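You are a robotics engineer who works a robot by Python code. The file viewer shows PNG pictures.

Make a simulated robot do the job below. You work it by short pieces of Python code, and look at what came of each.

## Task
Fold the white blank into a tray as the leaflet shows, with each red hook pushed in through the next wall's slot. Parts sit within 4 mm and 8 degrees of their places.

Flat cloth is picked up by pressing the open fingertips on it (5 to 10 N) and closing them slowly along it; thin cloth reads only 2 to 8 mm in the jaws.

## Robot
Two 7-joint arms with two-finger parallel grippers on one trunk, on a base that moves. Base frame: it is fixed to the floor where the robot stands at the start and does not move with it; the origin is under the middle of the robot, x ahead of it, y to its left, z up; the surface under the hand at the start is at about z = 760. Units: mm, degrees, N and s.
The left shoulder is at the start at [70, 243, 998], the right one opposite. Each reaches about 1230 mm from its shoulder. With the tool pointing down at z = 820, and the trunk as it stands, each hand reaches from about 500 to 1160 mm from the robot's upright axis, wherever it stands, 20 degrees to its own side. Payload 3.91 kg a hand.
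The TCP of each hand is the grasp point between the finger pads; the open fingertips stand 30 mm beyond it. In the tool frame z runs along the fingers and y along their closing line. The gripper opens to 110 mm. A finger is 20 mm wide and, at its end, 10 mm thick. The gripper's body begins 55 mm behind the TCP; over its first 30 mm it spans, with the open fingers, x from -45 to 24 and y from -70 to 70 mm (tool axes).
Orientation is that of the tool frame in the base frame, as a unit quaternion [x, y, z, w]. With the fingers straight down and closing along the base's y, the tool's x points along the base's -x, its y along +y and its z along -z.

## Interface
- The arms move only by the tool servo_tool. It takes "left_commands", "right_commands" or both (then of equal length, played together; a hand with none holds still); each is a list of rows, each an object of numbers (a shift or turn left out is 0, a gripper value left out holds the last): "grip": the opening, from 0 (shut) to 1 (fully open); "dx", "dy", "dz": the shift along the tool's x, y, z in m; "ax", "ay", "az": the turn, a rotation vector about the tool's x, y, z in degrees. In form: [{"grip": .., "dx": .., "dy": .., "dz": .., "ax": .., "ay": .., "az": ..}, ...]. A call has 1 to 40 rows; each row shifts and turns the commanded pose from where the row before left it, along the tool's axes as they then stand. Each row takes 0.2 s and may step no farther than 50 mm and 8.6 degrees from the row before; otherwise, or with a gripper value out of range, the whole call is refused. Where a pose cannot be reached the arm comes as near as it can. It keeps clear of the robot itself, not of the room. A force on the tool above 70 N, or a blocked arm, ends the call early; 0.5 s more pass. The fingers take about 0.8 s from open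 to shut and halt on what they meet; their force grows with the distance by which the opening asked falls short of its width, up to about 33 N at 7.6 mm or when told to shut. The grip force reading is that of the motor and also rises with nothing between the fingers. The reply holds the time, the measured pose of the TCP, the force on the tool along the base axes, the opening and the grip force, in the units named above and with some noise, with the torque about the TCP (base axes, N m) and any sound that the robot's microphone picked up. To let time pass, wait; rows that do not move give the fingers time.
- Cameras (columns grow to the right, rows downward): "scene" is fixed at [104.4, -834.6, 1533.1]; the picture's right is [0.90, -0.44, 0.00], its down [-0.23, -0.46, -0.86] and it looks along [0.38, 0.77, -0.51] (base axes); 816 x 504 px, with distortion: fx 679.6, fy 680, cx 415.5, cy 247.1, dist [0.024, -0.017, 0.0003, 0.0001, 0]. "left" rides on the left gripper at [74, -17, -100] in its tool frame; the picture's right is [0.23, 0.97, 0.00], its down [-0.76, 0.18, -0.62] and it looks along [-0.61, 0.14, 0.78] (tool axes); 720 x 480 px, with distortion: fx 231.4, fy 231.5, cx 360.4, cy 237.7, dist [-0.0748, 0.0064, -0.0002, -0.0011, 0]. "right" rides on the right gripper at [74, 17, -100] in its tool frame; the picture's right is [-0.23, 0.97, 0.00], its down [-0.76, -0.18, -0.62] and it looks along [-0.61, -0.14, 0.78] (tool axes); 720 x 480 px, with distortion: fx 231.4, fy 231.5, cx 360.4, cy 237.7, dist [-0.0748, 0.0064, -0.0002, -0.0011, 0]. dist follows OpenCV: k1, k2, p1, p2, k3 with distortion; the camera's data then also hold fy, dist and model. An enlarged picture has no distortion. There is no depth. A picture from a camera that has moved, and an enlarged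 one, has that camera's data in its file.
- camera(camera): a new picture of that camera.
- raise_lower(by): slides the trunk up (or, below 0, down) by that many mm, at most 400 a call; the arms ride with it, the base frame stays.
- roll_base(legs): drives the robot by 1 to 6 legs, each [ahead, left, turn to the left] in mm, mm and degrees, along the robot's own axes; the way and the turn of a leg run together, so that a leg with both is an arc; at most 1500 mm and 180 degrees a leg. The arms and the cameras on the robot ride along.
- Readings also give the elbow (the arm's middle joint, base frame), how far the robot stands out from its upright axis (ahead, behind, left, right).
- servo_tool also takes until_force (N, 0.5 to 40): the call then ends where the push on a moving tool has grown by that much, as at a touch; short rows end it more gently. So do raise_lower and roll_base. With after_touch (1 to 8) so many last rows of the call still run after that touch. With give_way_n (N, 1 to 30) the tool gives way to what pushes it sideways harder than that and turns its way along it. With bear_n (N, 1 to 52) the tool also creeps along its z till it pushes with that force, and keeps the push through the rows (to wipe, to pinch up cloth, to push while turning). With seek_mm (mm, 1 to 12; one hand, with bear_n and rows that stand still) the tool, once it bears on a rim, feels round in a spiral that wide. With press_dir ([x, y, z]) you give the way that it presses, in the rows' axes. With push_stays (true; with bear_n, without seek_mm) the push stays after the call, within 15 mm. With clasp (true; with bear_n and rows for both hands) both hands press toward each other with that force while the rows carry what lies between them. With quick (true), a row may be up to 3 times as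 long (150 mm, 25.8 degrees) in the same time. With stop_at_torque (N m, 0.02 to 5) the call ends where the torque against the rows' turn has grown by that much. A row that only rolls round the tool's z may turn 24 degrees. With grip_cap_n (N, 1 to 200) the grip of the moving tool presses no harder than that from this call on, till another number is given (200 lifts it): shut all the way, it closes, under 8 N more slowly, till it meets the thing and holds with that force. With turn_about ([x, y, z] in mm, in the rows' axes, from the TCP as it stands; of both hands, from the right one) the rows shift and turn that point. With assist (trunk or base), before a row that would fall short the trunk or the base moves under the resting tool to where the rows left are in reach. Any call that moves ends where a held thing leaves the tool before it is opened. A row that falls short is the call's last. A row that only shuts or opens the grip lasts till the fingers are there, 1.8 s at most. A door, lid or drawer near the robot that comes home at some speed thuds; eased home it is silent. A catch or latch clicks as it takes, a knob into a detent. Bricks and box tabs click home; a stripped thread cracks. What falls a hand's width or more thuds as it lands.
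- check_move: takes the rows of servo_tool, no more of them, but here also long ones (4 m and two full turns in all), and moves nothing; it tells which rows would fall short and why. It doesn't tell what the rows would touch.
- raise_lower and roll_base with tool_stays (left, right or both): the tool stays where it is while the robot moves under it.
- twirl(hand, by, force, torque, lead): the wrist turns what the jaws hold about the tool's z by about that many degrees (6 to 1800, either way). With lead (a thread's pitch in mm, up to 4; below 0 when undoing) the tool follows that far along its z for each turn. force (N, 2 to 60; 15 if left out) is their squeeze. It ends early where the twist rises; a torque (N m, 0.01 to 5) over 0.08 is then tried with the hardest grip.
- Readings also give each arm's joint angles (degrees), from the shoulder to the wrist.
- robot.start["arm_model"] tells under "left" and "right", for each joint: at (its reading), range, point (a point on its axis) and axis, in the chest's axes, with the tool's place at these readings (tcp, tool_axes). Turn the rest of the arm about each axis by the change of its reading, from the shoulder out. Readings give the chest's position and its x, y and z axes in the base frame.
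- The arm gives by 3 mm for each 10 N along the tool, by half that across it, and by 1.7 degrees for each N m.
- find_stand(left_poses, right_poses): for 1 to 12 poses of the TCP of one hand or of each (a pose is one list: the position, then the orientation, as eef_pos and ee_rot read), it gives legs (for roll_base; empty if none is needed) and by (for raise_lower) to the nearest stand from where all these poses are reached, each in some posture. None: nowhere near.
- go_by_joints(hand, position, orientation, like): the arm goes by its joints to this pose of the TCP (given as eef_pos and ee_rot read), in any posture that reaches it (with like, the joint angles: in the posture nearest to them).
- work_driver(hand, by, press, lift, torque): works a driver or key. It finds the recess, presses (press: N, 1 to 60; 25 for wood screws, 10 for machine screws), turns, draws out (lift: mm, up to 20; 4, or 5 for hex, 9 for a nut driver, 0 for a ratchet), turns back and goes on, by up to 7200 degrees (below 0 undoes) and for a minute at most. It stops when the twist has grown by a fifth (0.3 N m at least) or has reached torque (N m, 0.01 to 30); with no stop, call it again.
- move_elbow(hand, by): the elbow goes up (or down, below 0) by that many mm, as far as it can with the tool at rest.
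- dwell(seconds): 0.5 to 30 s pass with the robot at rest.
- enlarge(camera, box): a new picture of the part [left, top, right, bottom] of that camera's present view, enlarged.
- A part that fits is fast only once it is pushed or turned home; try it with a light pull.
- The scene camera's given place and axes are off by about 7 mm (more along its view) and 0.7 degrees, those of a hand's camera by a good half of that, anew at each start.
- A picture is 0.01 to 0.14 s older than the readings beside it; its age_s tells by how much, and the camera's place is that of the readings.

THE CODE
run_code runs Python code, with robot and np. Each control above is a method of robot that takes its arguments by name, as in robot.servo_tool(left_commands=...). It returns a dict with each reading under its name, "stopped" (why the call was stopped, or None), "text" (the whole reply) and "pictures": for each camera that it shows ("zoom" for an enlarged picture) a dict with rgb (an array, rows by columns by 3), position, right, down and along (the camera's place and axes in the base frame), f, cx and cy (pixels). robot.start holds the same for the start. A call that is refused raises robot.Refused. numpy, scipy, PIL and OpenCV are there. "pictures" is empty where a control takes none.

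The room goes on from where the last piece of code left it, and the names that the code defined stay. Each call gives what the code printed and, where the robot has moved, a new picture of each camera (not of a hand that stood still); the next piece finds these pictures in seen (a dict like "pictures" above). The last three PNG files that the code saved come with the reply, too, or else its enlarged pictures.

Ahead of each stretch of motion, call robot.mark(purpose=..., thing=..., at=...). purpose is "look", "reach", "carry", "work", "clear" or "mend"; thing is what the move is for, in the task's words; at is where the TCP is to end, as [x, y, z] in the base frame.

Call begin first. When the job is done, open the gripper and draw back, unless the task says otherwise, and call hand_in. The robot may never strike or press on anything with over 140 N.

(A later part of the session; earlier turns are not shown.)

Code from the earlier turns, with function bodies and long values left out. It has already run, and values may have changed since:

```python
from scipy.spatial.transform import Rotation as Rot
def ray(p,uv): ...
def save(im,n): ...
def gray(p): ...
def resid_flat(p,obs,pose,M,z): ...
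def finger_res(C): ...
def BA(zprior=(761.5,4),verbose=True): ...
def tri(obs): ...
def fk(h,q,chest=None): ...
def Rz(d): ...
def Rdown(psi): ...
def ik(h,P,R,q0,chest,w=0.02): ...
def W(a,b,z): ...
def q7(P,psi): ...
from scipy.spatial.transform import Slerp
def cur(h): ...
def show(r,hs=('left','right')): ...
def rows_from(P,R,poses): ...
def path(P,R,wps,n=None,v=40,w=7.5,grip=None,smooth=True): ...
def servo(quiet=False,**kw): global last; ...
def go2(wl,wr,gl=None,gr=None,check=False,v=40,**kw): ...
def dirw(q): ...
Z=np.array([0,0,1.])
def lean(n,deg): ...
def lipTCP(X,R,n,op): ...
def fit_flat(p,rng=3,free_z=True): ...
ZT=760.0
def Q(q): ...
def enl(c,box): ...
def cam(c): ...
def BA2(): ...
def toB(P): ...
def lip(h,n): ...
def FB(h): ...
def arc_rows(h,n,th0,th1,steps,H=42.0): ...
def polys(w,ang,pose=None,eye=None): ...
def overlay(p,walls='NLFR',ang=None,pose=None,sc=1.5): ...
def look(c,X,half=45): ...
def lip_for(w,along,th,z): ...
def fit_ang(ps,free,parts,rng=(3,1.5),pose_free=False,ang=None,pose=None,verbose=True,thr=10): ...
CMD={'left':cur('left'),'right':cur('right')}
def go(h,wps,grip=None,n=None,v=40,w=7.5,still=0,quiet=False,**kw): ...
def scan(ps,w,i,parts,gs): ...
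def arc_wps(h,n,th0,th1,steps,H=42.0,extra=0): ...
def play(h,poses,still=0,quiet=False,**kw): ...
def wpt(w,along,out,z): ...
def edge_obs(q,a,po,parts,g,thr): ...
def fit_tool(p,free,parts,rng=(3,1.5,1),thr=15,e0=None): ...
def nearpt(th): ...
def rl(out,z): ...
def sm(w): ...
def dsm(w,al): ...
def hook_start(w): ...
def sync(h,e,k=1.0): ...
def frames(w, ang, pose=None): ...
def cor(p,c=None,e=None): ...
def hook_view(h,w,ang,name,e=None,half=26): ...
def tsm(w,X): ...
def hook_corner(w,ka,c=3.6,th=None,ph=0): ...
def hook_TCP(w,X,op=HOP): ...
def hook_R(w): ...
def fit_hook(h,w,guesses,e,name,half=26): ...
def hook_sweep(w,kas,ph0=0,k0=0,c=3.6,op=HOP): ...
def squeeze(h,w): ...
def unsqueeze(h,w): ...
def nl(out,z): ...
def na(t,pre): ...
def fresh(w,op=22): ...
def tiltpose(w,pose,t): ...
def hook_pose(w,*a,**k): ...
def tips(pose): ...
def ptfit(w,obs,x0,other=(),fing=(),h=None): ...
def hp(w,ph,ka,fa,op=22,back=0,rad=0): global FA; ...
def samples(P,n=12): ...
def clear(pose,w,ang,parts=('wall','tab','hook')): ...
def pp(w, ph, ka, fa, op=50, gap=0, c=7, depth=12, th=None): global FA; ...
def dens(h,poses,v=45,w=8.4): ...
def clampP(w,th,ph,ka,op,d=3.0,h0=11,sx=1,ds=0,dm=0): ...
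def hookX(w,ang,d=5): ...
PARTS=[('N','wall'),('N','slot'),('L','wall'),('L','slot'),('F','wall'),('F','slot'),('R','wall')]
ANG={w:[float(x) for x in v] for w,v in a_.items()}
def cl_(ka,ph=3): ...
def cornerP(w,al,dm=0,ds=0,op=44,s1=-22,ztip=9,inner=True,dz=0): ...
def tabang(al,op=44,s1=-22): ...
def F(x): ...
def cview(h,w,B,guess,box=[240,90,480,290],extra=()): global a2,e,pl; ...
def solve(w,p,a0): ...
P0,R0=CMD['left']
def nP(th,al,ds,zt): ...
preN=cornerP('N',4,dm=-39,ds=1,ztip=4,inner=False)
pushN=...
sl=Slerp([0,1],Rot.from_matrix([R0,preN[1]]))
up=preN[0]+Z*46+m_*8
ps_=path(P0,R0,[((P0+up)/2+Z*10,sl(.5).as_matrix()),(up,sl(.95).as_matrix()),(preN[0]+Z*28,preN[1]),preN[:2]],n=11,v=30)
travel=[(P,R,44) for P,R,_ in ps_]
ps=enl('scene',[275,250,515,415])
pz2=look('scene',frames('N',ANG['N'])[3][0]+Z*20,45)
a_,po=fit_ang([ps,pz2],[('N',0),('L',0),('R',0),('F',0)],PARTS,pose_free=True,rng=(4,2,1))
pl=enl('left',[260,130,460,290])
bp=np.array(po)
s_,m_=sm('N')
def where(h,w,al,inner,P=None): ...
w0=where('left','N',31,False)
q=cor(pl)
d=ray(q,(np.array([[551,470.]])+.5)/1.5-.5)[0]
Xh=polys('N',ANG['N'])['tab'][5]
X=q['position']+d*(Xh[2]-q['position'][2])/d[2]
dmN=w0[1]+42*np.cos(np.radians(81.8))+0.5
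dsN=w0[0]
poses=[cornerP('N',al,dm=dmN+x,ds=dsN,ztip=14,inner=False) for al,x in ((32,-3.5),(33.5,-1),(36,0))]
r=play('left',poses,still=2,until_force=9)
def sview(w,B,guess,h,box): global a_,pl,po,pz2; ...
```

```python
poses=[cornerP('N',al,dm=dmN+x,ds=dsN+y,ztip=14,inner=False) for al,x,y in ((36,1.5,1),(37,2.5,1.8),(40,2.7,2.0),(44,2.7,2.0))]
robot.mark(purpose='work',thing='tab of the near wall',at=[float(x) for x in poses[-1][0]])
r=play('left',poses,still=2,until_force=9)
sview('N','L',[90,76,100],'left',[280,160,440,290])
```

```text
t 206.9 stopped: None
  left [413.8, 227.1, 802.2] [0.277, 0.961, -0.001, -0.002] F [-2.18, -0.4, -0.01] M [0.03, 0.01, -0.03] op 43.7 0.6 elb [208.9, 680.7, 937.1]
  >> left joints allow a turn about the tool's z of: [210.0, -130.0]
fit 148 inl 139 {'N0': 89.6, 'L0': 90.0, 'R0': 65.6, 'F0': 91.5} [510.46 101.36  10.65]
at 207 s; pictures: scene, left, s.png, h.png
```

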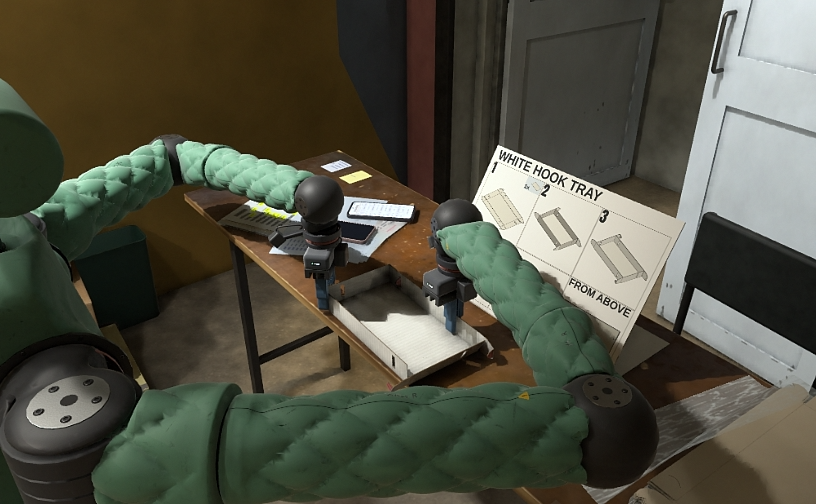

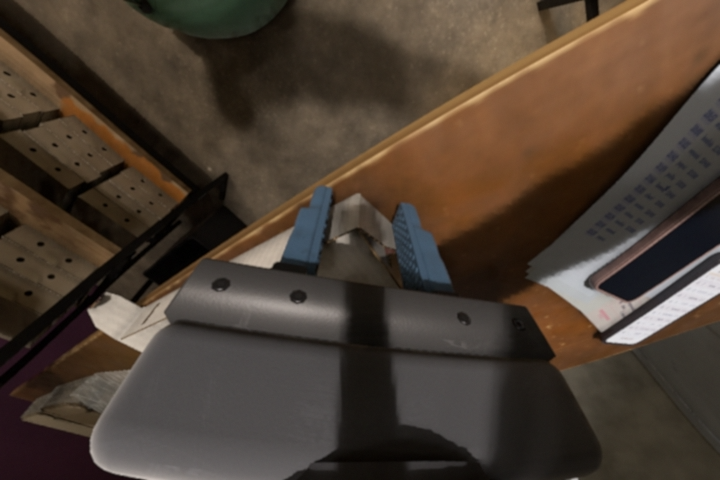

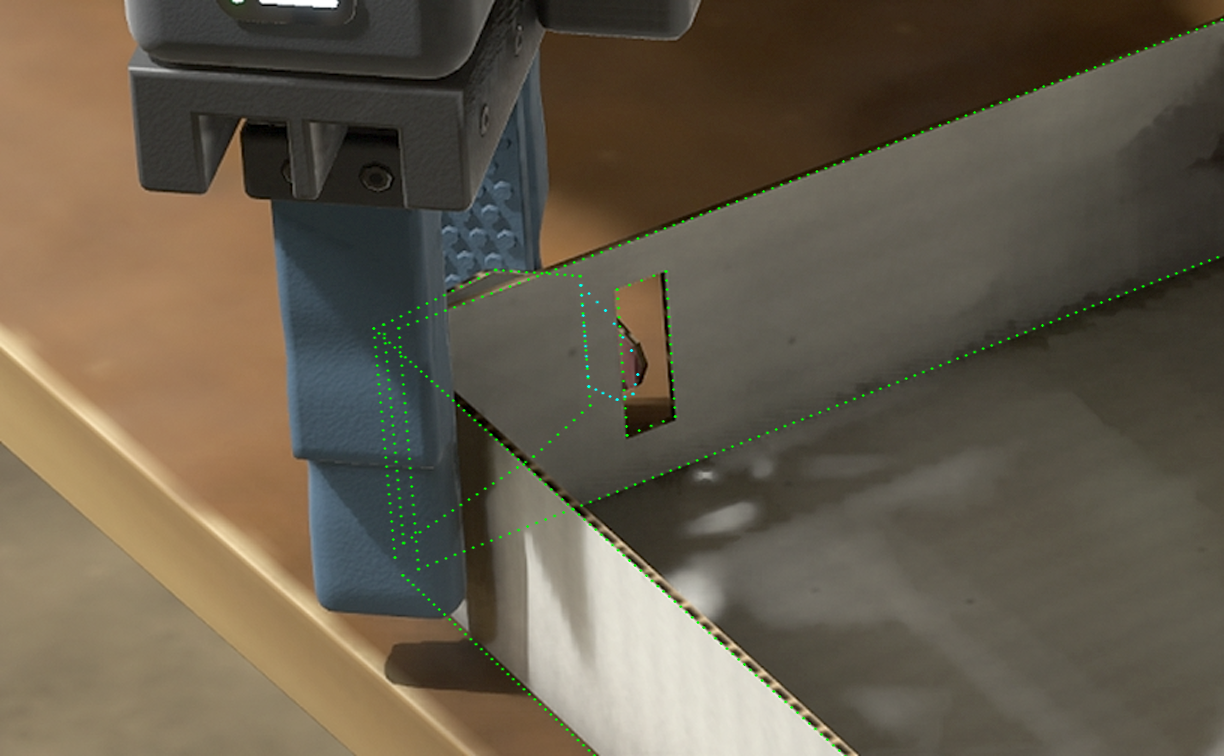

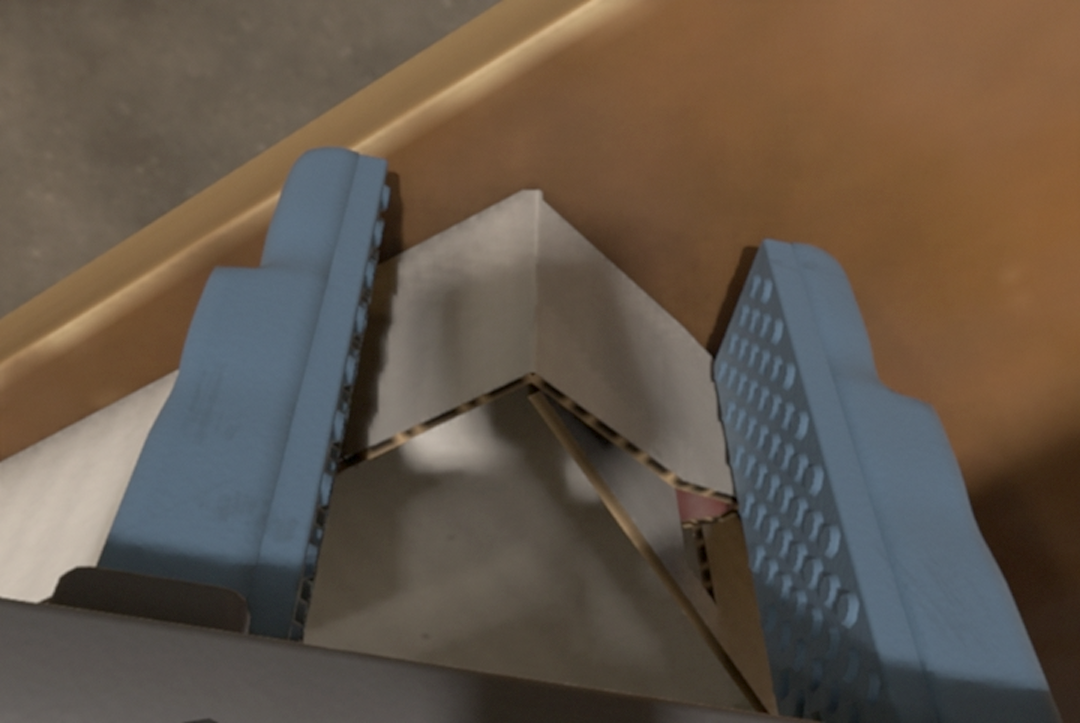

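```python
poses=[cornerP('N',al,dm=dmN+x,ds=dsN+y,ztip=14,inner=False) for al,x,y in ((47,2.7,2.0),(50.5,2.7,2.0),(53.5,2.7,2.0),(55.5,2.7,1.8))]
robot.mark(purpose='work',thing='tab of the near wall',at=[float(x) for x in poses[-1][0]])
r=play('left',poses,still=2,until_force=8)
sview('N','L',[90,90,100],'left',[280,160,440,290])
```

```text
t 208.2 stopped: None
  left [418.7, 225.7, 802.3] [0.374, 0.927, 0.001, 0.0] F [-2.03, 1.08, 0.01] M [0.04, 0.03, -0.02] op 43.6 0.9 elb [209.2, 679.3, 937.1]
  >> left joints allow a turn about the tool's z of: [190.0, -140.0]
  >> heard: click
fit 149 inl 137 {'N0': 90.3, 'L0': 90.1, 'R0': 66.1, 'F0': 91.1} [510.05 100.26  10.94]
at 208 s; pictures: scene, left, s.png, h.png
```

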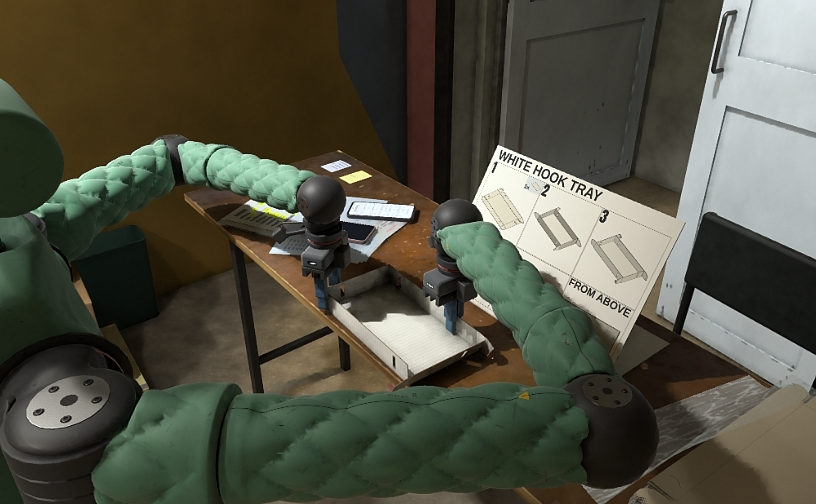

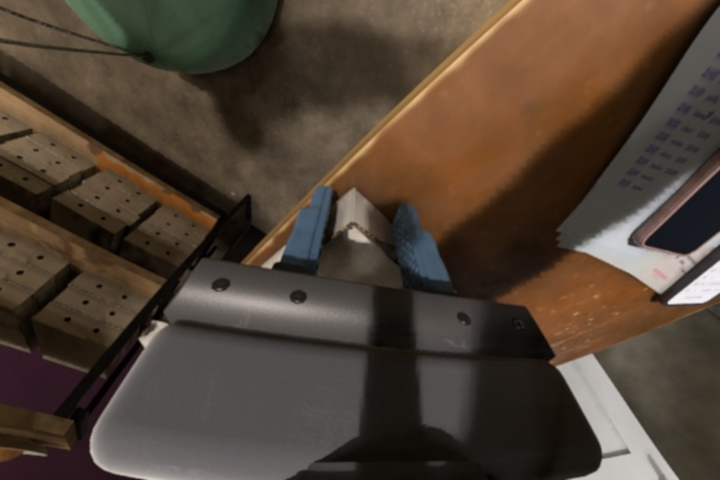

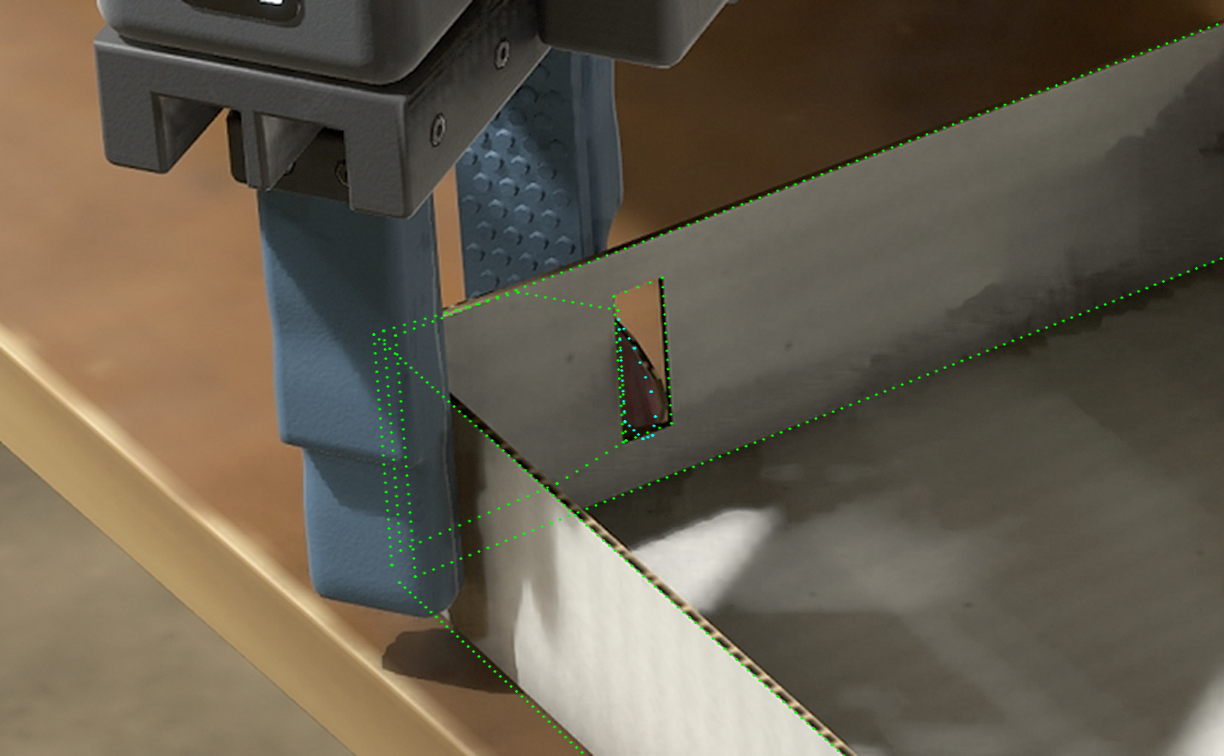

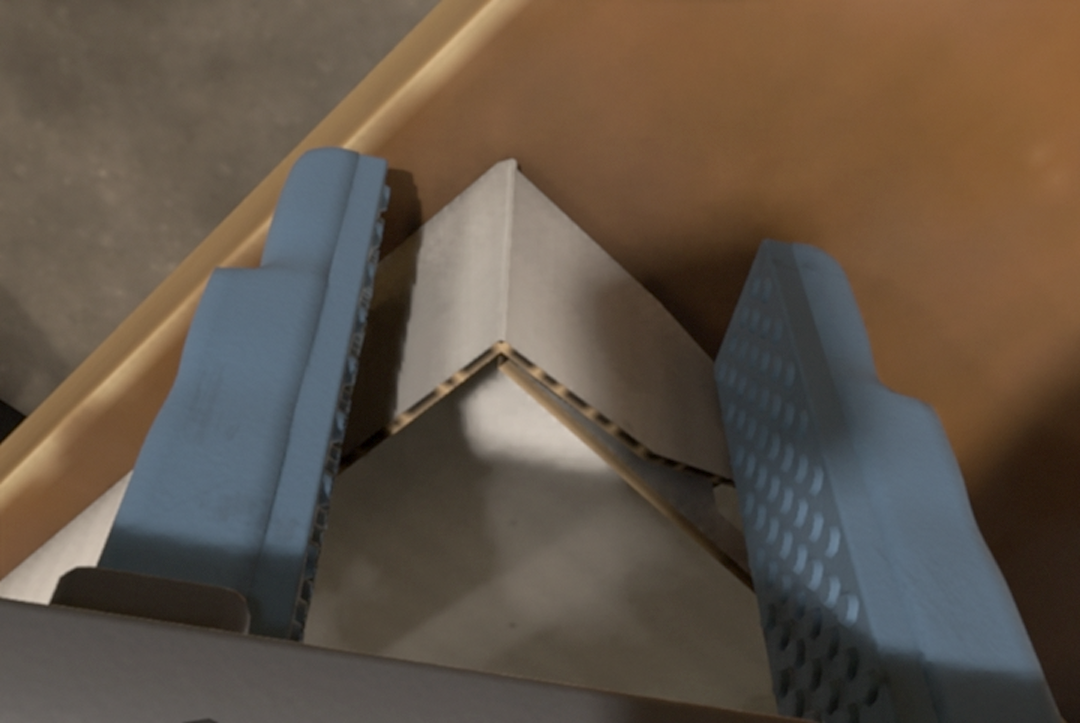

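```python
poses=[cornerP('N',al,dm=dmN+x,ds=dsN+y,ztip=14,inner=False) for al,x,y in ((56.5,2.6,1.2),(57.5,2.5,0.6))]
robot.mark(purpose='work',thing='tab of the near wall',at=[float(x) for x in poses[-1][0]])
r=play('left',poses,still=2,until_force=8)
sview('N','L',[90,90,95],'left',[280,160,440,290])
```

```text
t 209.2 stopped: None
  left [419.5, 225.4, 801.2] [0.391, 0.92, 0.001, -0.001] F [-2.93, 2.0, -0.67] M [0.05, -0.02, 0.05] op 43.6 0.7 elb [212.9, 679.1, 937.9]
  >> left joints allow a turn about the tool's z of: [190.0, -150.0]
fit 154 inl 142 {'N0': 90.1, 'L0': 90.8, 'R0': 65.6, 'F0': 91.5} [510.3  100.08  11.09]
at 209 s; pictures: scene, s.png, h.png
```

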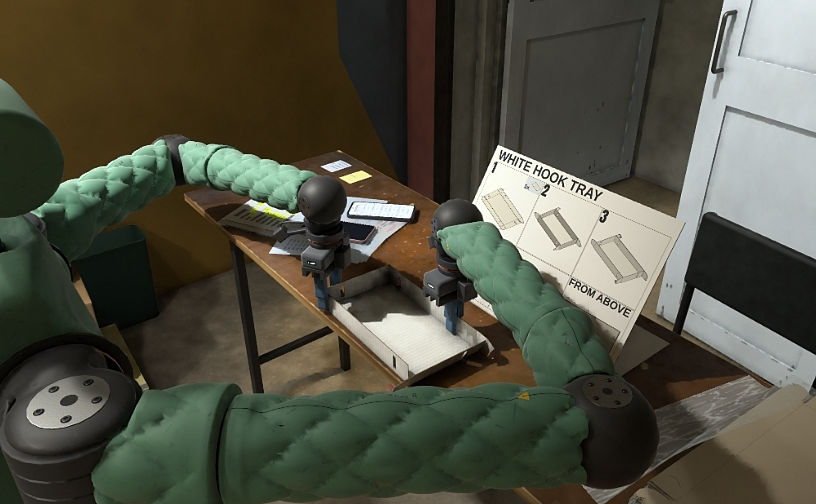

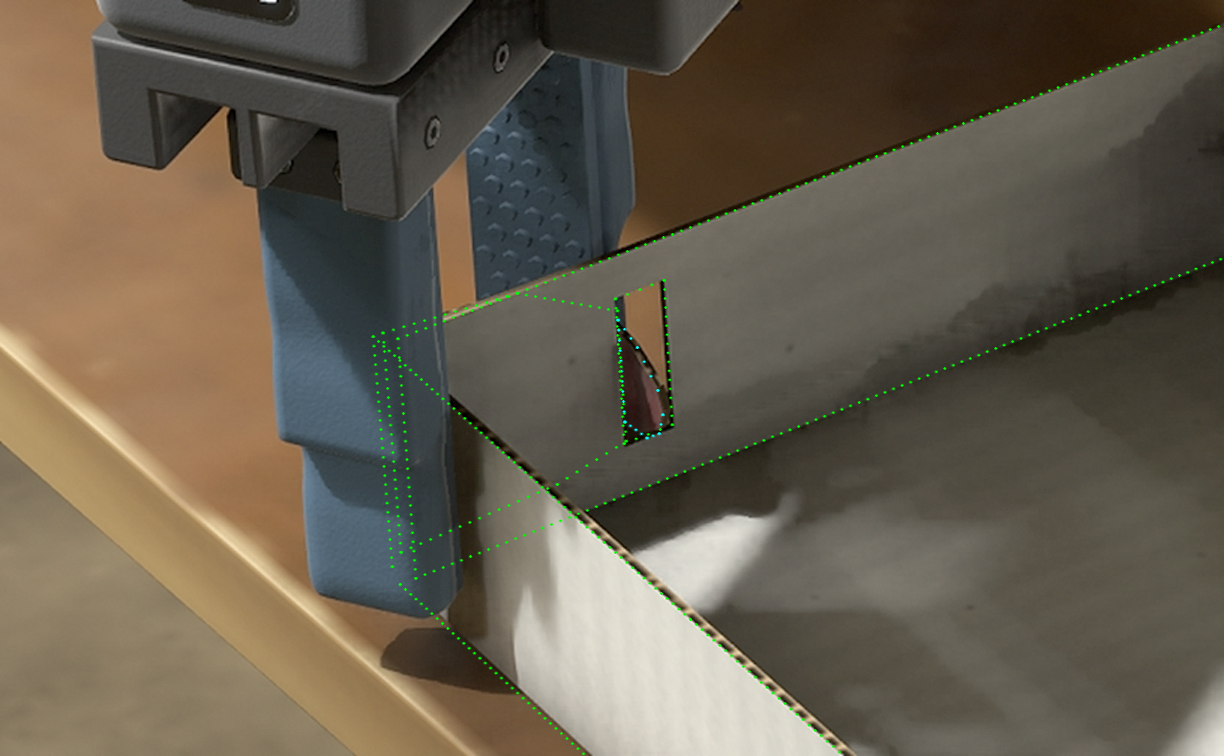

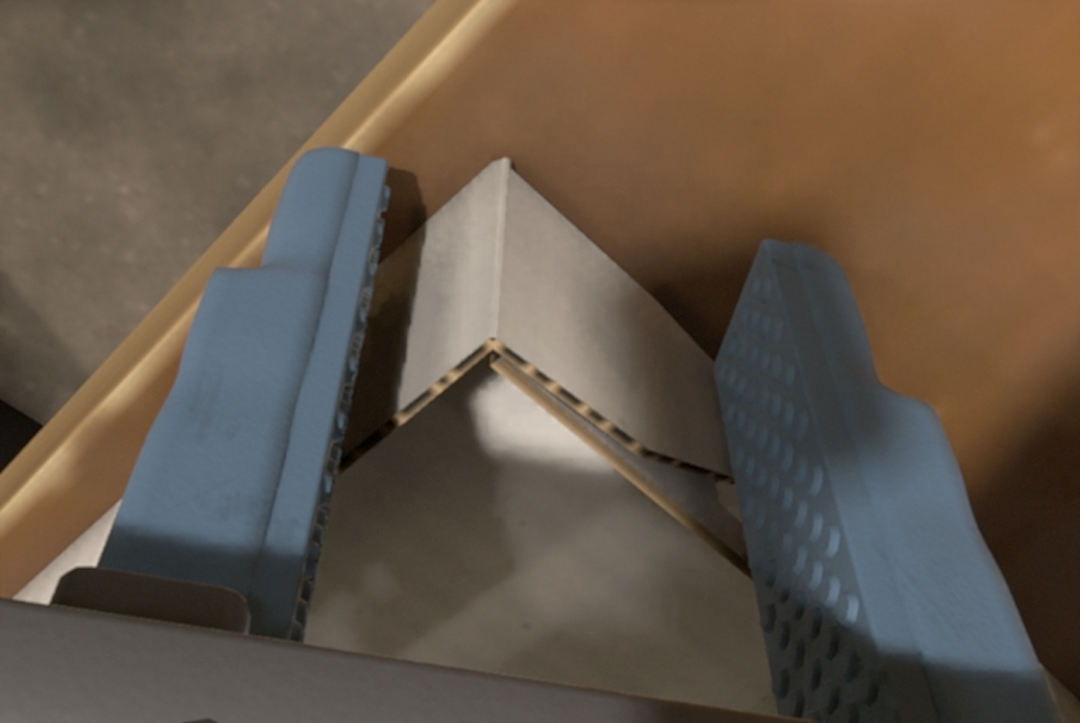

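```python
P0,R0=CMD['left']; xb=R0[:,0]
bp=np.array([509.2,99.6,11.6]); yaw=bp[2]
Rh=Rdown(yaw-90); Ph=wpt('N',60,0.8,37)
sl=Slerp([0,1],Rot.from_matrix([R0,Rh]))
a0=[(P0+xb*1.5,R0,50),(P0+xb*5+Z*2,R0,50),(P0+xb*7+Z*16,R0,50)]
ps_=path(a0[-1][0],R0,[(P0+xb*6+Z*40,sl(.1).as_matrix()),((P0+Ph)/2+Z*50,sl(.6).as_matrix()),(Ph+Z*46,Rh)],n=6,v=22)
poses=a0+[(P,R,op) for (P,R,_),op in zip(ps_,(50,50,42,34,26,26))]
ANG['N']=[90,90,95];ANG['L']=[90,90,93]
print([(min(min(clear(p,w,ANG[w]).values()) for w in 'NL')) for p in poses])
robot.mark(purpose='reach',thing='near wall of the tray',at=[float(x) for x in Ph])
r=play('left',dens('left',poses))
sview('N','L',[89,90,95],'left',[260,130,460,290])
```

```text
[0.3, 2.2, 3.3, 3.6, 10.9, 15.8, 17.0, 14.6, 15.2]
t 211.6 stopped: None
  left [423.1, 143.2, 841.7] [0.633, 0.774, 0.0, -0.001] F [-0.4, -0.1, 0.8] M [0.0, 0.0, 0.0] op 26.2 0.2 elb [284.2, 618.8, 955.2]
  >> left joints allow a turn about the tool's z of: [170.0, -170.0]
fit 139 inl 111 {'N0': 89.5, 'L0': 90.8, 'R0': 65.7, 'F0': 91.4} [508.87  98.66  12.08]
at 212 s; pictures: scene, left, s.png, h.png
```

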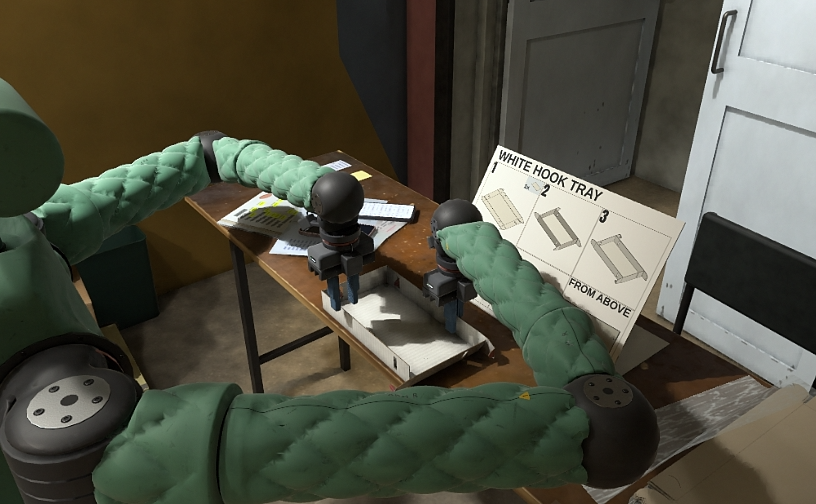

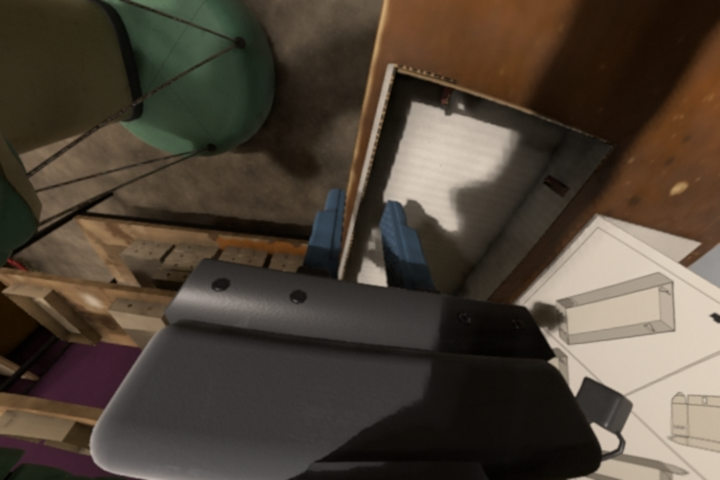

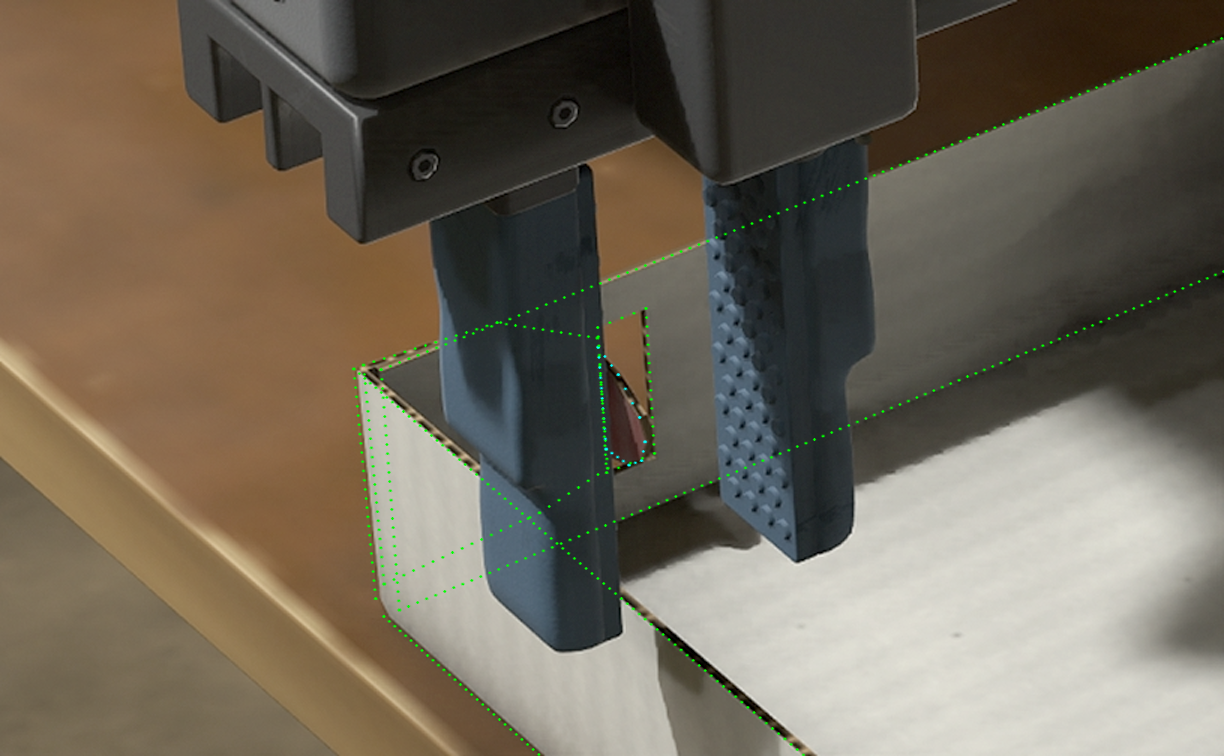

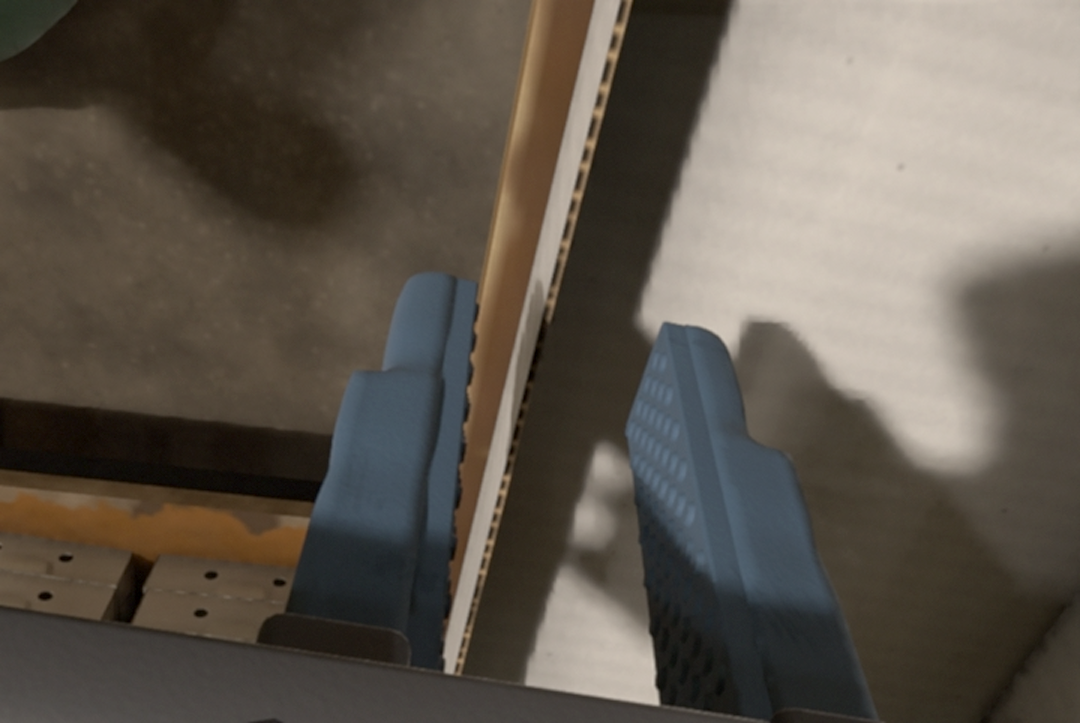

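```python
bp=np.array(po); yaw=bp[2]; s_,m_=sm('N')
q=cor(pl); D=ray(q,(np.array([[622,10.],[459,670.]])+.5)/1.5-.5); X=q['position']+D*((ZT+43.6-q['position'][2])/D[:,2])[:,None]
Pt,Rt=cur('left'); T=(X-Pt)@Rt; print(T.round(1)); y0=T[0,1]+(0-T[0,0])*(T[1,1]-T[0,1])/(T[1,0]-T[0,0])
Ph=wpt('N',60,0.9,37.5); Rh=Rdown(yaw-90); P0,R0=CMD['left']; print('cam says',y0,'model says',(Ph-P0)@m_)
Ph=Ph+m_*0.5*(y0-(Ph-P0)@m_)
robot.mark(purpose='reach',thing='near wall of the tray',at=[float(x) for x in Ph])
ps_=path(P0,R0,[(Ph,Rh)],n=4); L=[(P,R,op) for (P,R,_),op in zip(ps_,(26,22,16,13))]+[(Ph,Rh,0),(Ph,Rh,0),(Ph,Rh,0)]
Pr,Rr=CMD['right']; Rp=[(Pr,Rr)]*5+[(Pr,Rr,20),(Pr,Rr,20)]
r=servo(left_commands=rows_from(P0,R0,L),right_commands=rows_from(Pr,Rr,Rp))
CMD['left']=cur('left') if r['stopped'] else (Ph,Rh)
if r['stopped']: CMD['right']=cur('right')
ps=enl('scene',[275,250,515,415]); a_,po=fit_ang([ps],[('N',0),('L',0),('R',0),('F',0)],PARTS,pose_free=True,rng=(3,1.5,1)); save(overlay(ps,ang=a_,pose=po),'s.png')
print(CMD['right'][0])
```

```text
[[ 47.7  -3.1  38.2]
 [-79.9  -1.6  38. ]]
cam says -2.539509563801629 model says -1.131311513806652
t 214.9 stopped: None
  left [420.1, 143.5, 797.3] [0.629, 0.778, 0.0, 0.002] F [0.45, -0.15, 1.06] M [0.01, -0.13, -0.02] op 0.7 33.2 elb [278.4, 621.7, 926.2]
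  right [598.0, 47.3, 797.7] [0.627, 0.779, -0.002, -0.002] F [-0.31, -0.26, 0.18] M [-0.03, -0.02, -0.01] op 19.5 0.1 elb [497.8, -446.8, 1002.2]
  >> left joints allow a turn about the tool's z of: [170.0, -170.0]
  >> right joints allow a turn about the tool's z of: [190.0, -150.0]
fit 88 inl 77 {'N0': 90.2, 'L0': 90.8, 'R0': 65.7, 'F0': 91.4} [507.71  98.12  12.19]
[596.52  46.85 798.  ]
at 215 s; pictures: scene, right, left, s.png
```

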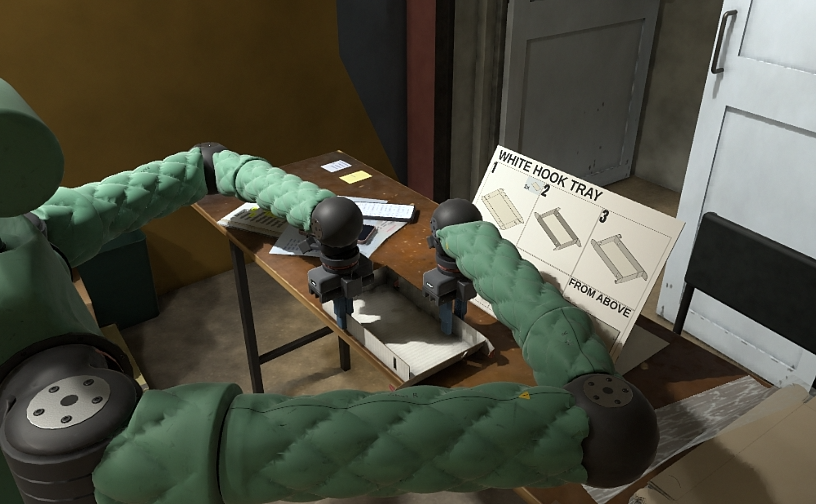

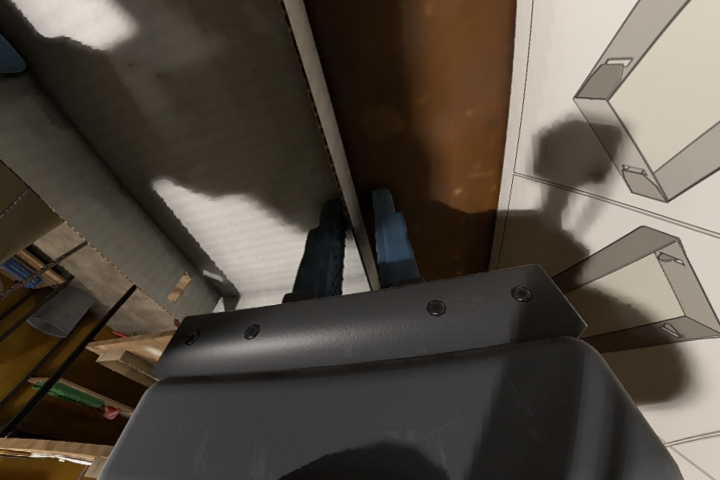

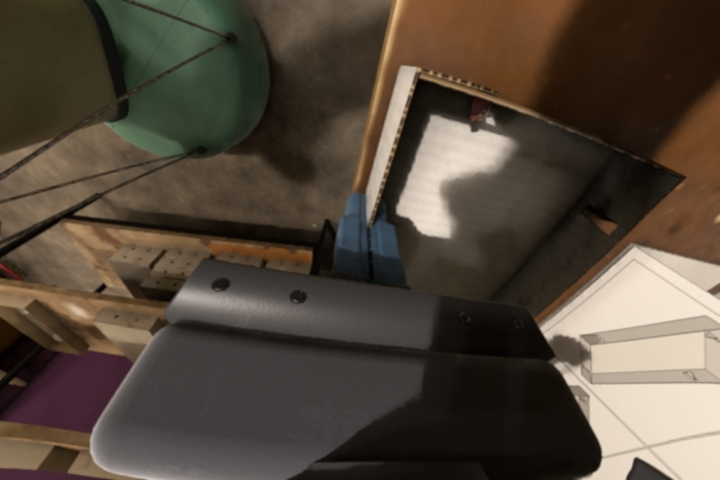

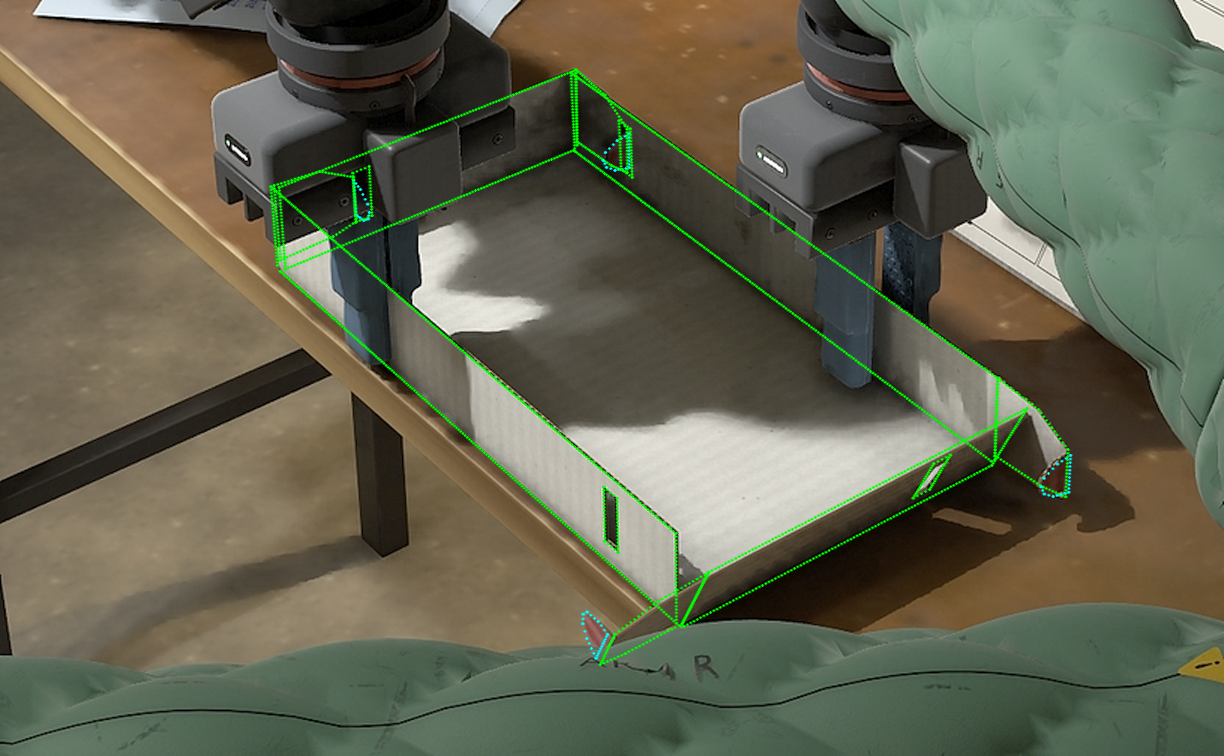

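```python
bp=np.array(po); yaw=bp[2]; s_,m_=sm('R')
for w in 'NLRF': ANG[w][0]=float(a_[w][0])
P0,R0=CMD['right']
preR=cornerP('R',12,dm=-36,ds=2,ztip=8)
pushR=[cornerP('R',al,dm=dm,ds=ds,ztip=zt) for al,dm,ds,zt in ((15,-28,2,8),(19,-20,1.5,8),(24,-13,1,9.5),(29,-7,.5,10.5),(32,-3,0,11))]
sl=Slerp([0,1],Rot.from_matrix([R0,preR[1]]))
up=preR[0]+Z*47+m_*6
ps_=path(P0,R0,[(P0+Z*44,R0),((P0+Z*44+up)/2+Z*10,sl(.5).as_matrix()),(up,sl(.95).as_matrix()),(preR[0]+Z*30,preR[1]),preR[:2]],n=12,v=30)
travel=[(P,R,op) for (P,R,_),op in zip(ps_,np.interp(range(12),[2,7],[20,44]))]
print([(min(min(clear(p,w,ANG[w]).values()) for w in 'NRF')) for p in travel])
nxt=[cornerP('R',58),cornerP('R',58,dz=45),cornerP('R',0,dz=45,ds=-70),cornerP('F',15,dm=-20,dz=45),cornerP('F',15,dm=-20),cornerP('F',58)]
print(robot.check_move(right_commands=rows_from(P0,R0,travel+pushR+nxt))['text'])
```

```text
[8.6, 9.1, 10.1, 19.3, 36.3, 30.9, 21.4, 14.4, 16.5, 11.0, 10.1, 10.1]
every row is in reach
at 215 s; pictures: scene
```

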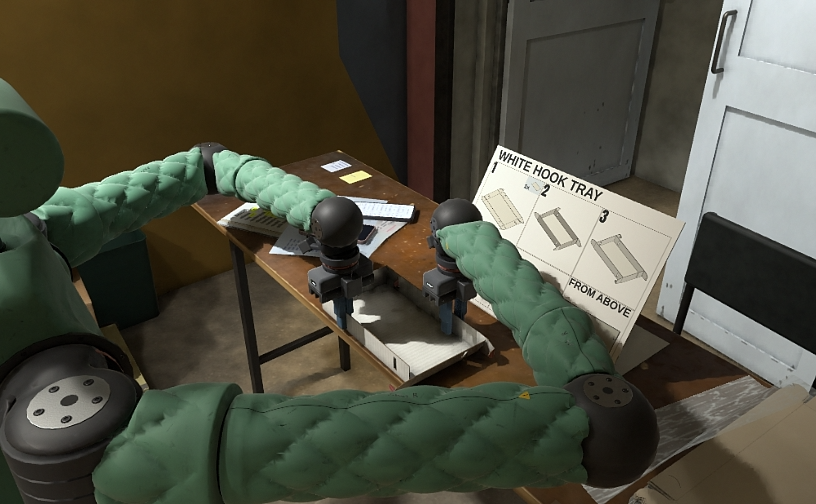

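```python
robot.mark(purpose='reach',thing='right wall and its tab',at=[float(x) for x in preR[0]])
r=play('right',dens('right',travel[:9]))
if not r['stopped'] and r['right_elbow'][2]>985:
    robot.mark(purpose='work',thing='right wall and its tab',at=[float(x) for x in pushR[-1][0]])
    r=play('right',travel[9:]+pushR,still=2)
ANG['R']=[86,57,95]
pl=enl('right',[240,90,480,290]); save(overlay(pl,walls='RN'),'h.png')
```

```text
t 217.2 stopped: None
  right [477.8, -82.2, 845.9] [0.695, 0.719, -0.001, 0.0] F [-0.5, 0.1, 1.2] M [0.03, 0.01, -0.03] op 43.6 0.0 elb [419.7, -576.8, 1021.9]
  >> right joints allow a turn about the tool's z of: [170.0, -160.0]
t 219.2 stopped: None
  right [461.5, -58.0, 800.8] [0.816, 0.578, -0.003, -0.002] F [-0.11, -0.48, -0.42] M [-0.05, 0.0, 0.02] op 43.7 0.0 elb [431.5, -560.1, 999.7]
  >> right joints allow a turn about the tool's z of: [150.0, -190.0]
at 219 s; pictures: scene, right, h.png
```

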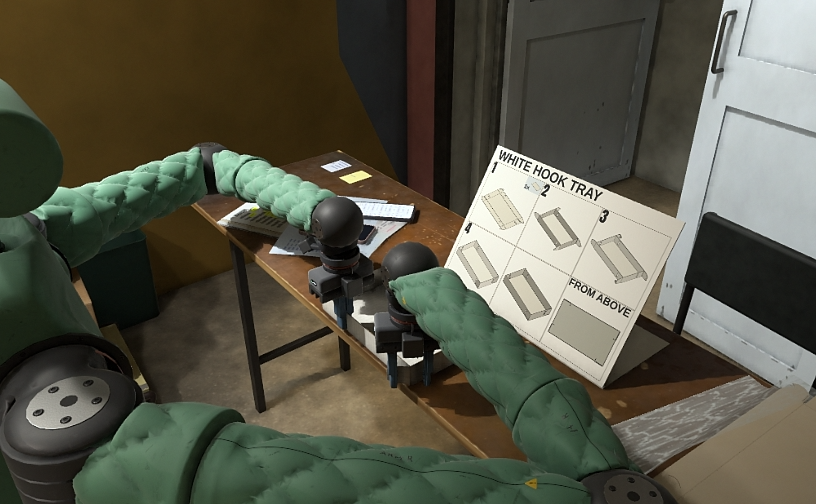

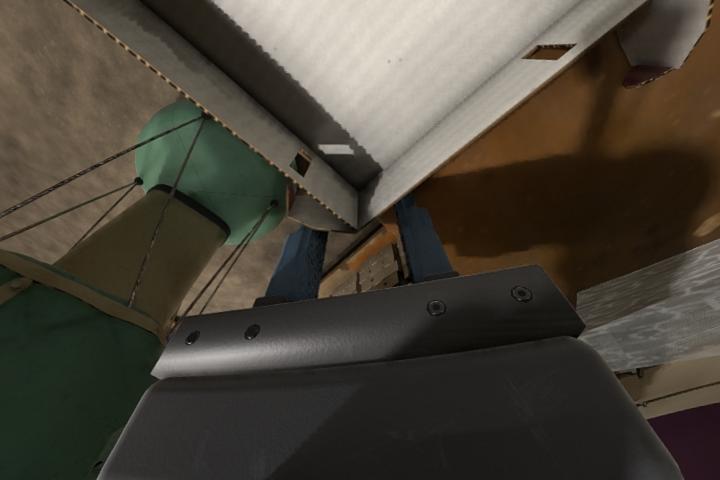

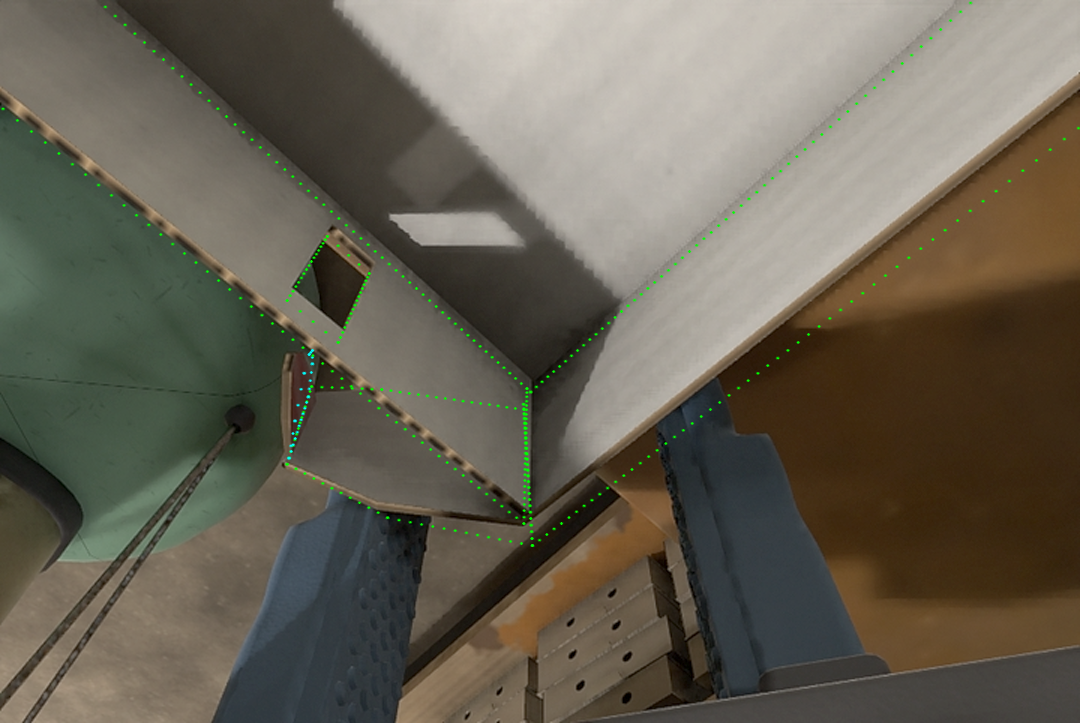

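```python
ANG['R']=[90,52,92]
e,a2=fit_tool(pl,[('R',0),('R',1),('R',2)],[('R','wall'),('R','tab'),('R','hook'),('N','wall'),('N','slot')])
pl['e']=e; save(overlay(pl,walls='RN',ang=a2),'h.png')
Pt,Rt=cur('right'); print(where('right','R',32,True),where('right','R',32,True,Pt),where('right','R',32,True,Pt+e[3:]))
z=enl('right',[270,140,420,250]); save(overlay(z,walls=''),'z.png')
```

```text
tool fit 61 inl 55 [-0.06  0.14 -0.33 -1.54 -0.81  0.37 91.52 48.86 88.61]
[-0. -3. 11.] [-1.54 -4.74 10.8 ] [ 0.13 -5.21 11.17]
at 219 s; pictures: h.png, z.png
```

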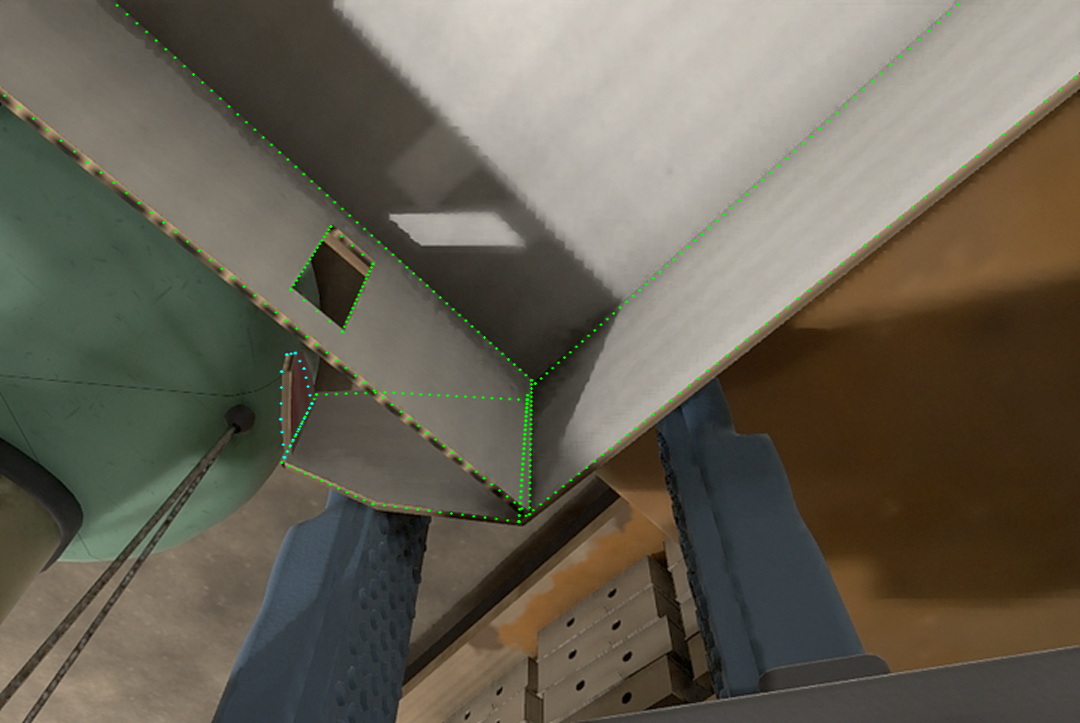

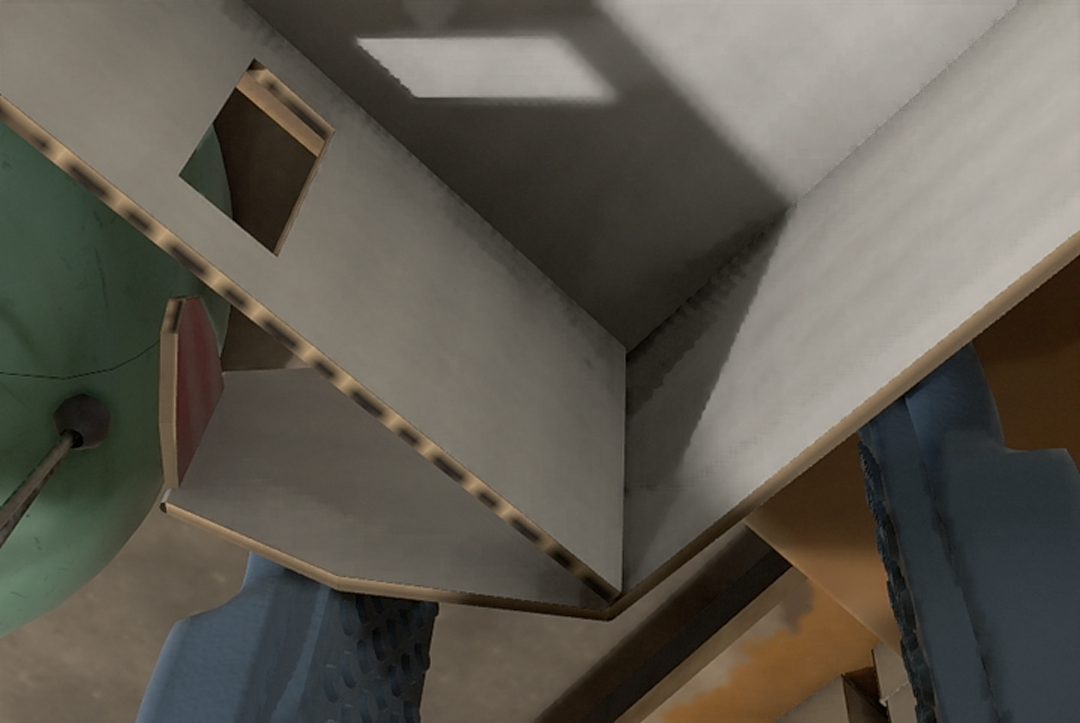

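```python
poses=[cornerP('R',al,dm=dm,ds=0,ztip=11) for al,dm in ((33,-1),(36,0.5),(40,1.2),(44,1.2),(46,1.2))]
robot.mark(purpose='work',thing='tab of the right wall',at=[float(x) for x in poses[-1][0]])
r=play('right',poses,still=1,until_force=9)
def rview(w,B,guess,al,box=[240,90,480,290],zb=[285,140,435,250]):
    global e,a2,pl
    ANG[w]=list(guess); pl=enl('right',box)
    e,a2=fit_tool(pl,[(w,0),(w,1),(w,2)],[(w,'wall'),(w,'tab'),(w,'hook'),(B,'wall'),(B,'slot')])
    pl['e']=e; save(overlay(pl,walls=w+B,ang=a2),'h.png')
    Pt,Rt=cur('right'); print('cmd',where('right',w,al,True),'read',where('right',w,al,True,Pt),'fit',where('right',w,al,True,Pt+e[3:]))
    z=enl('right',zb); save(overlay(z,walls=''),'z.png')
rview('R','N',[91,76,89],46)
```

```text
t 220.6 stopped: None
  right [459.9, -47.5, 800.5] [0.88, 0.474, -0.003, -0.002] F [-0.8, -0.3, 0.7] M [-0.01, 0.0, 0.02] op 43.7 0.1 elb [438.0, -549.5, 999.9]
  >> right joints allow a turn about the tool's z of: [130.0, -200.0]
tool fit 59 inl 55 [-0.19  0.19 -0.3  -0.8  -0.48  1.17 90.65 76.06 88.27]
cmd [-0.   1.2 11. ] read [-0.72  0.16 10.5 ] fit [ 0.16 -0.14 11.67]
at 221 s; pictures: scene, right, h.png, z.png
```

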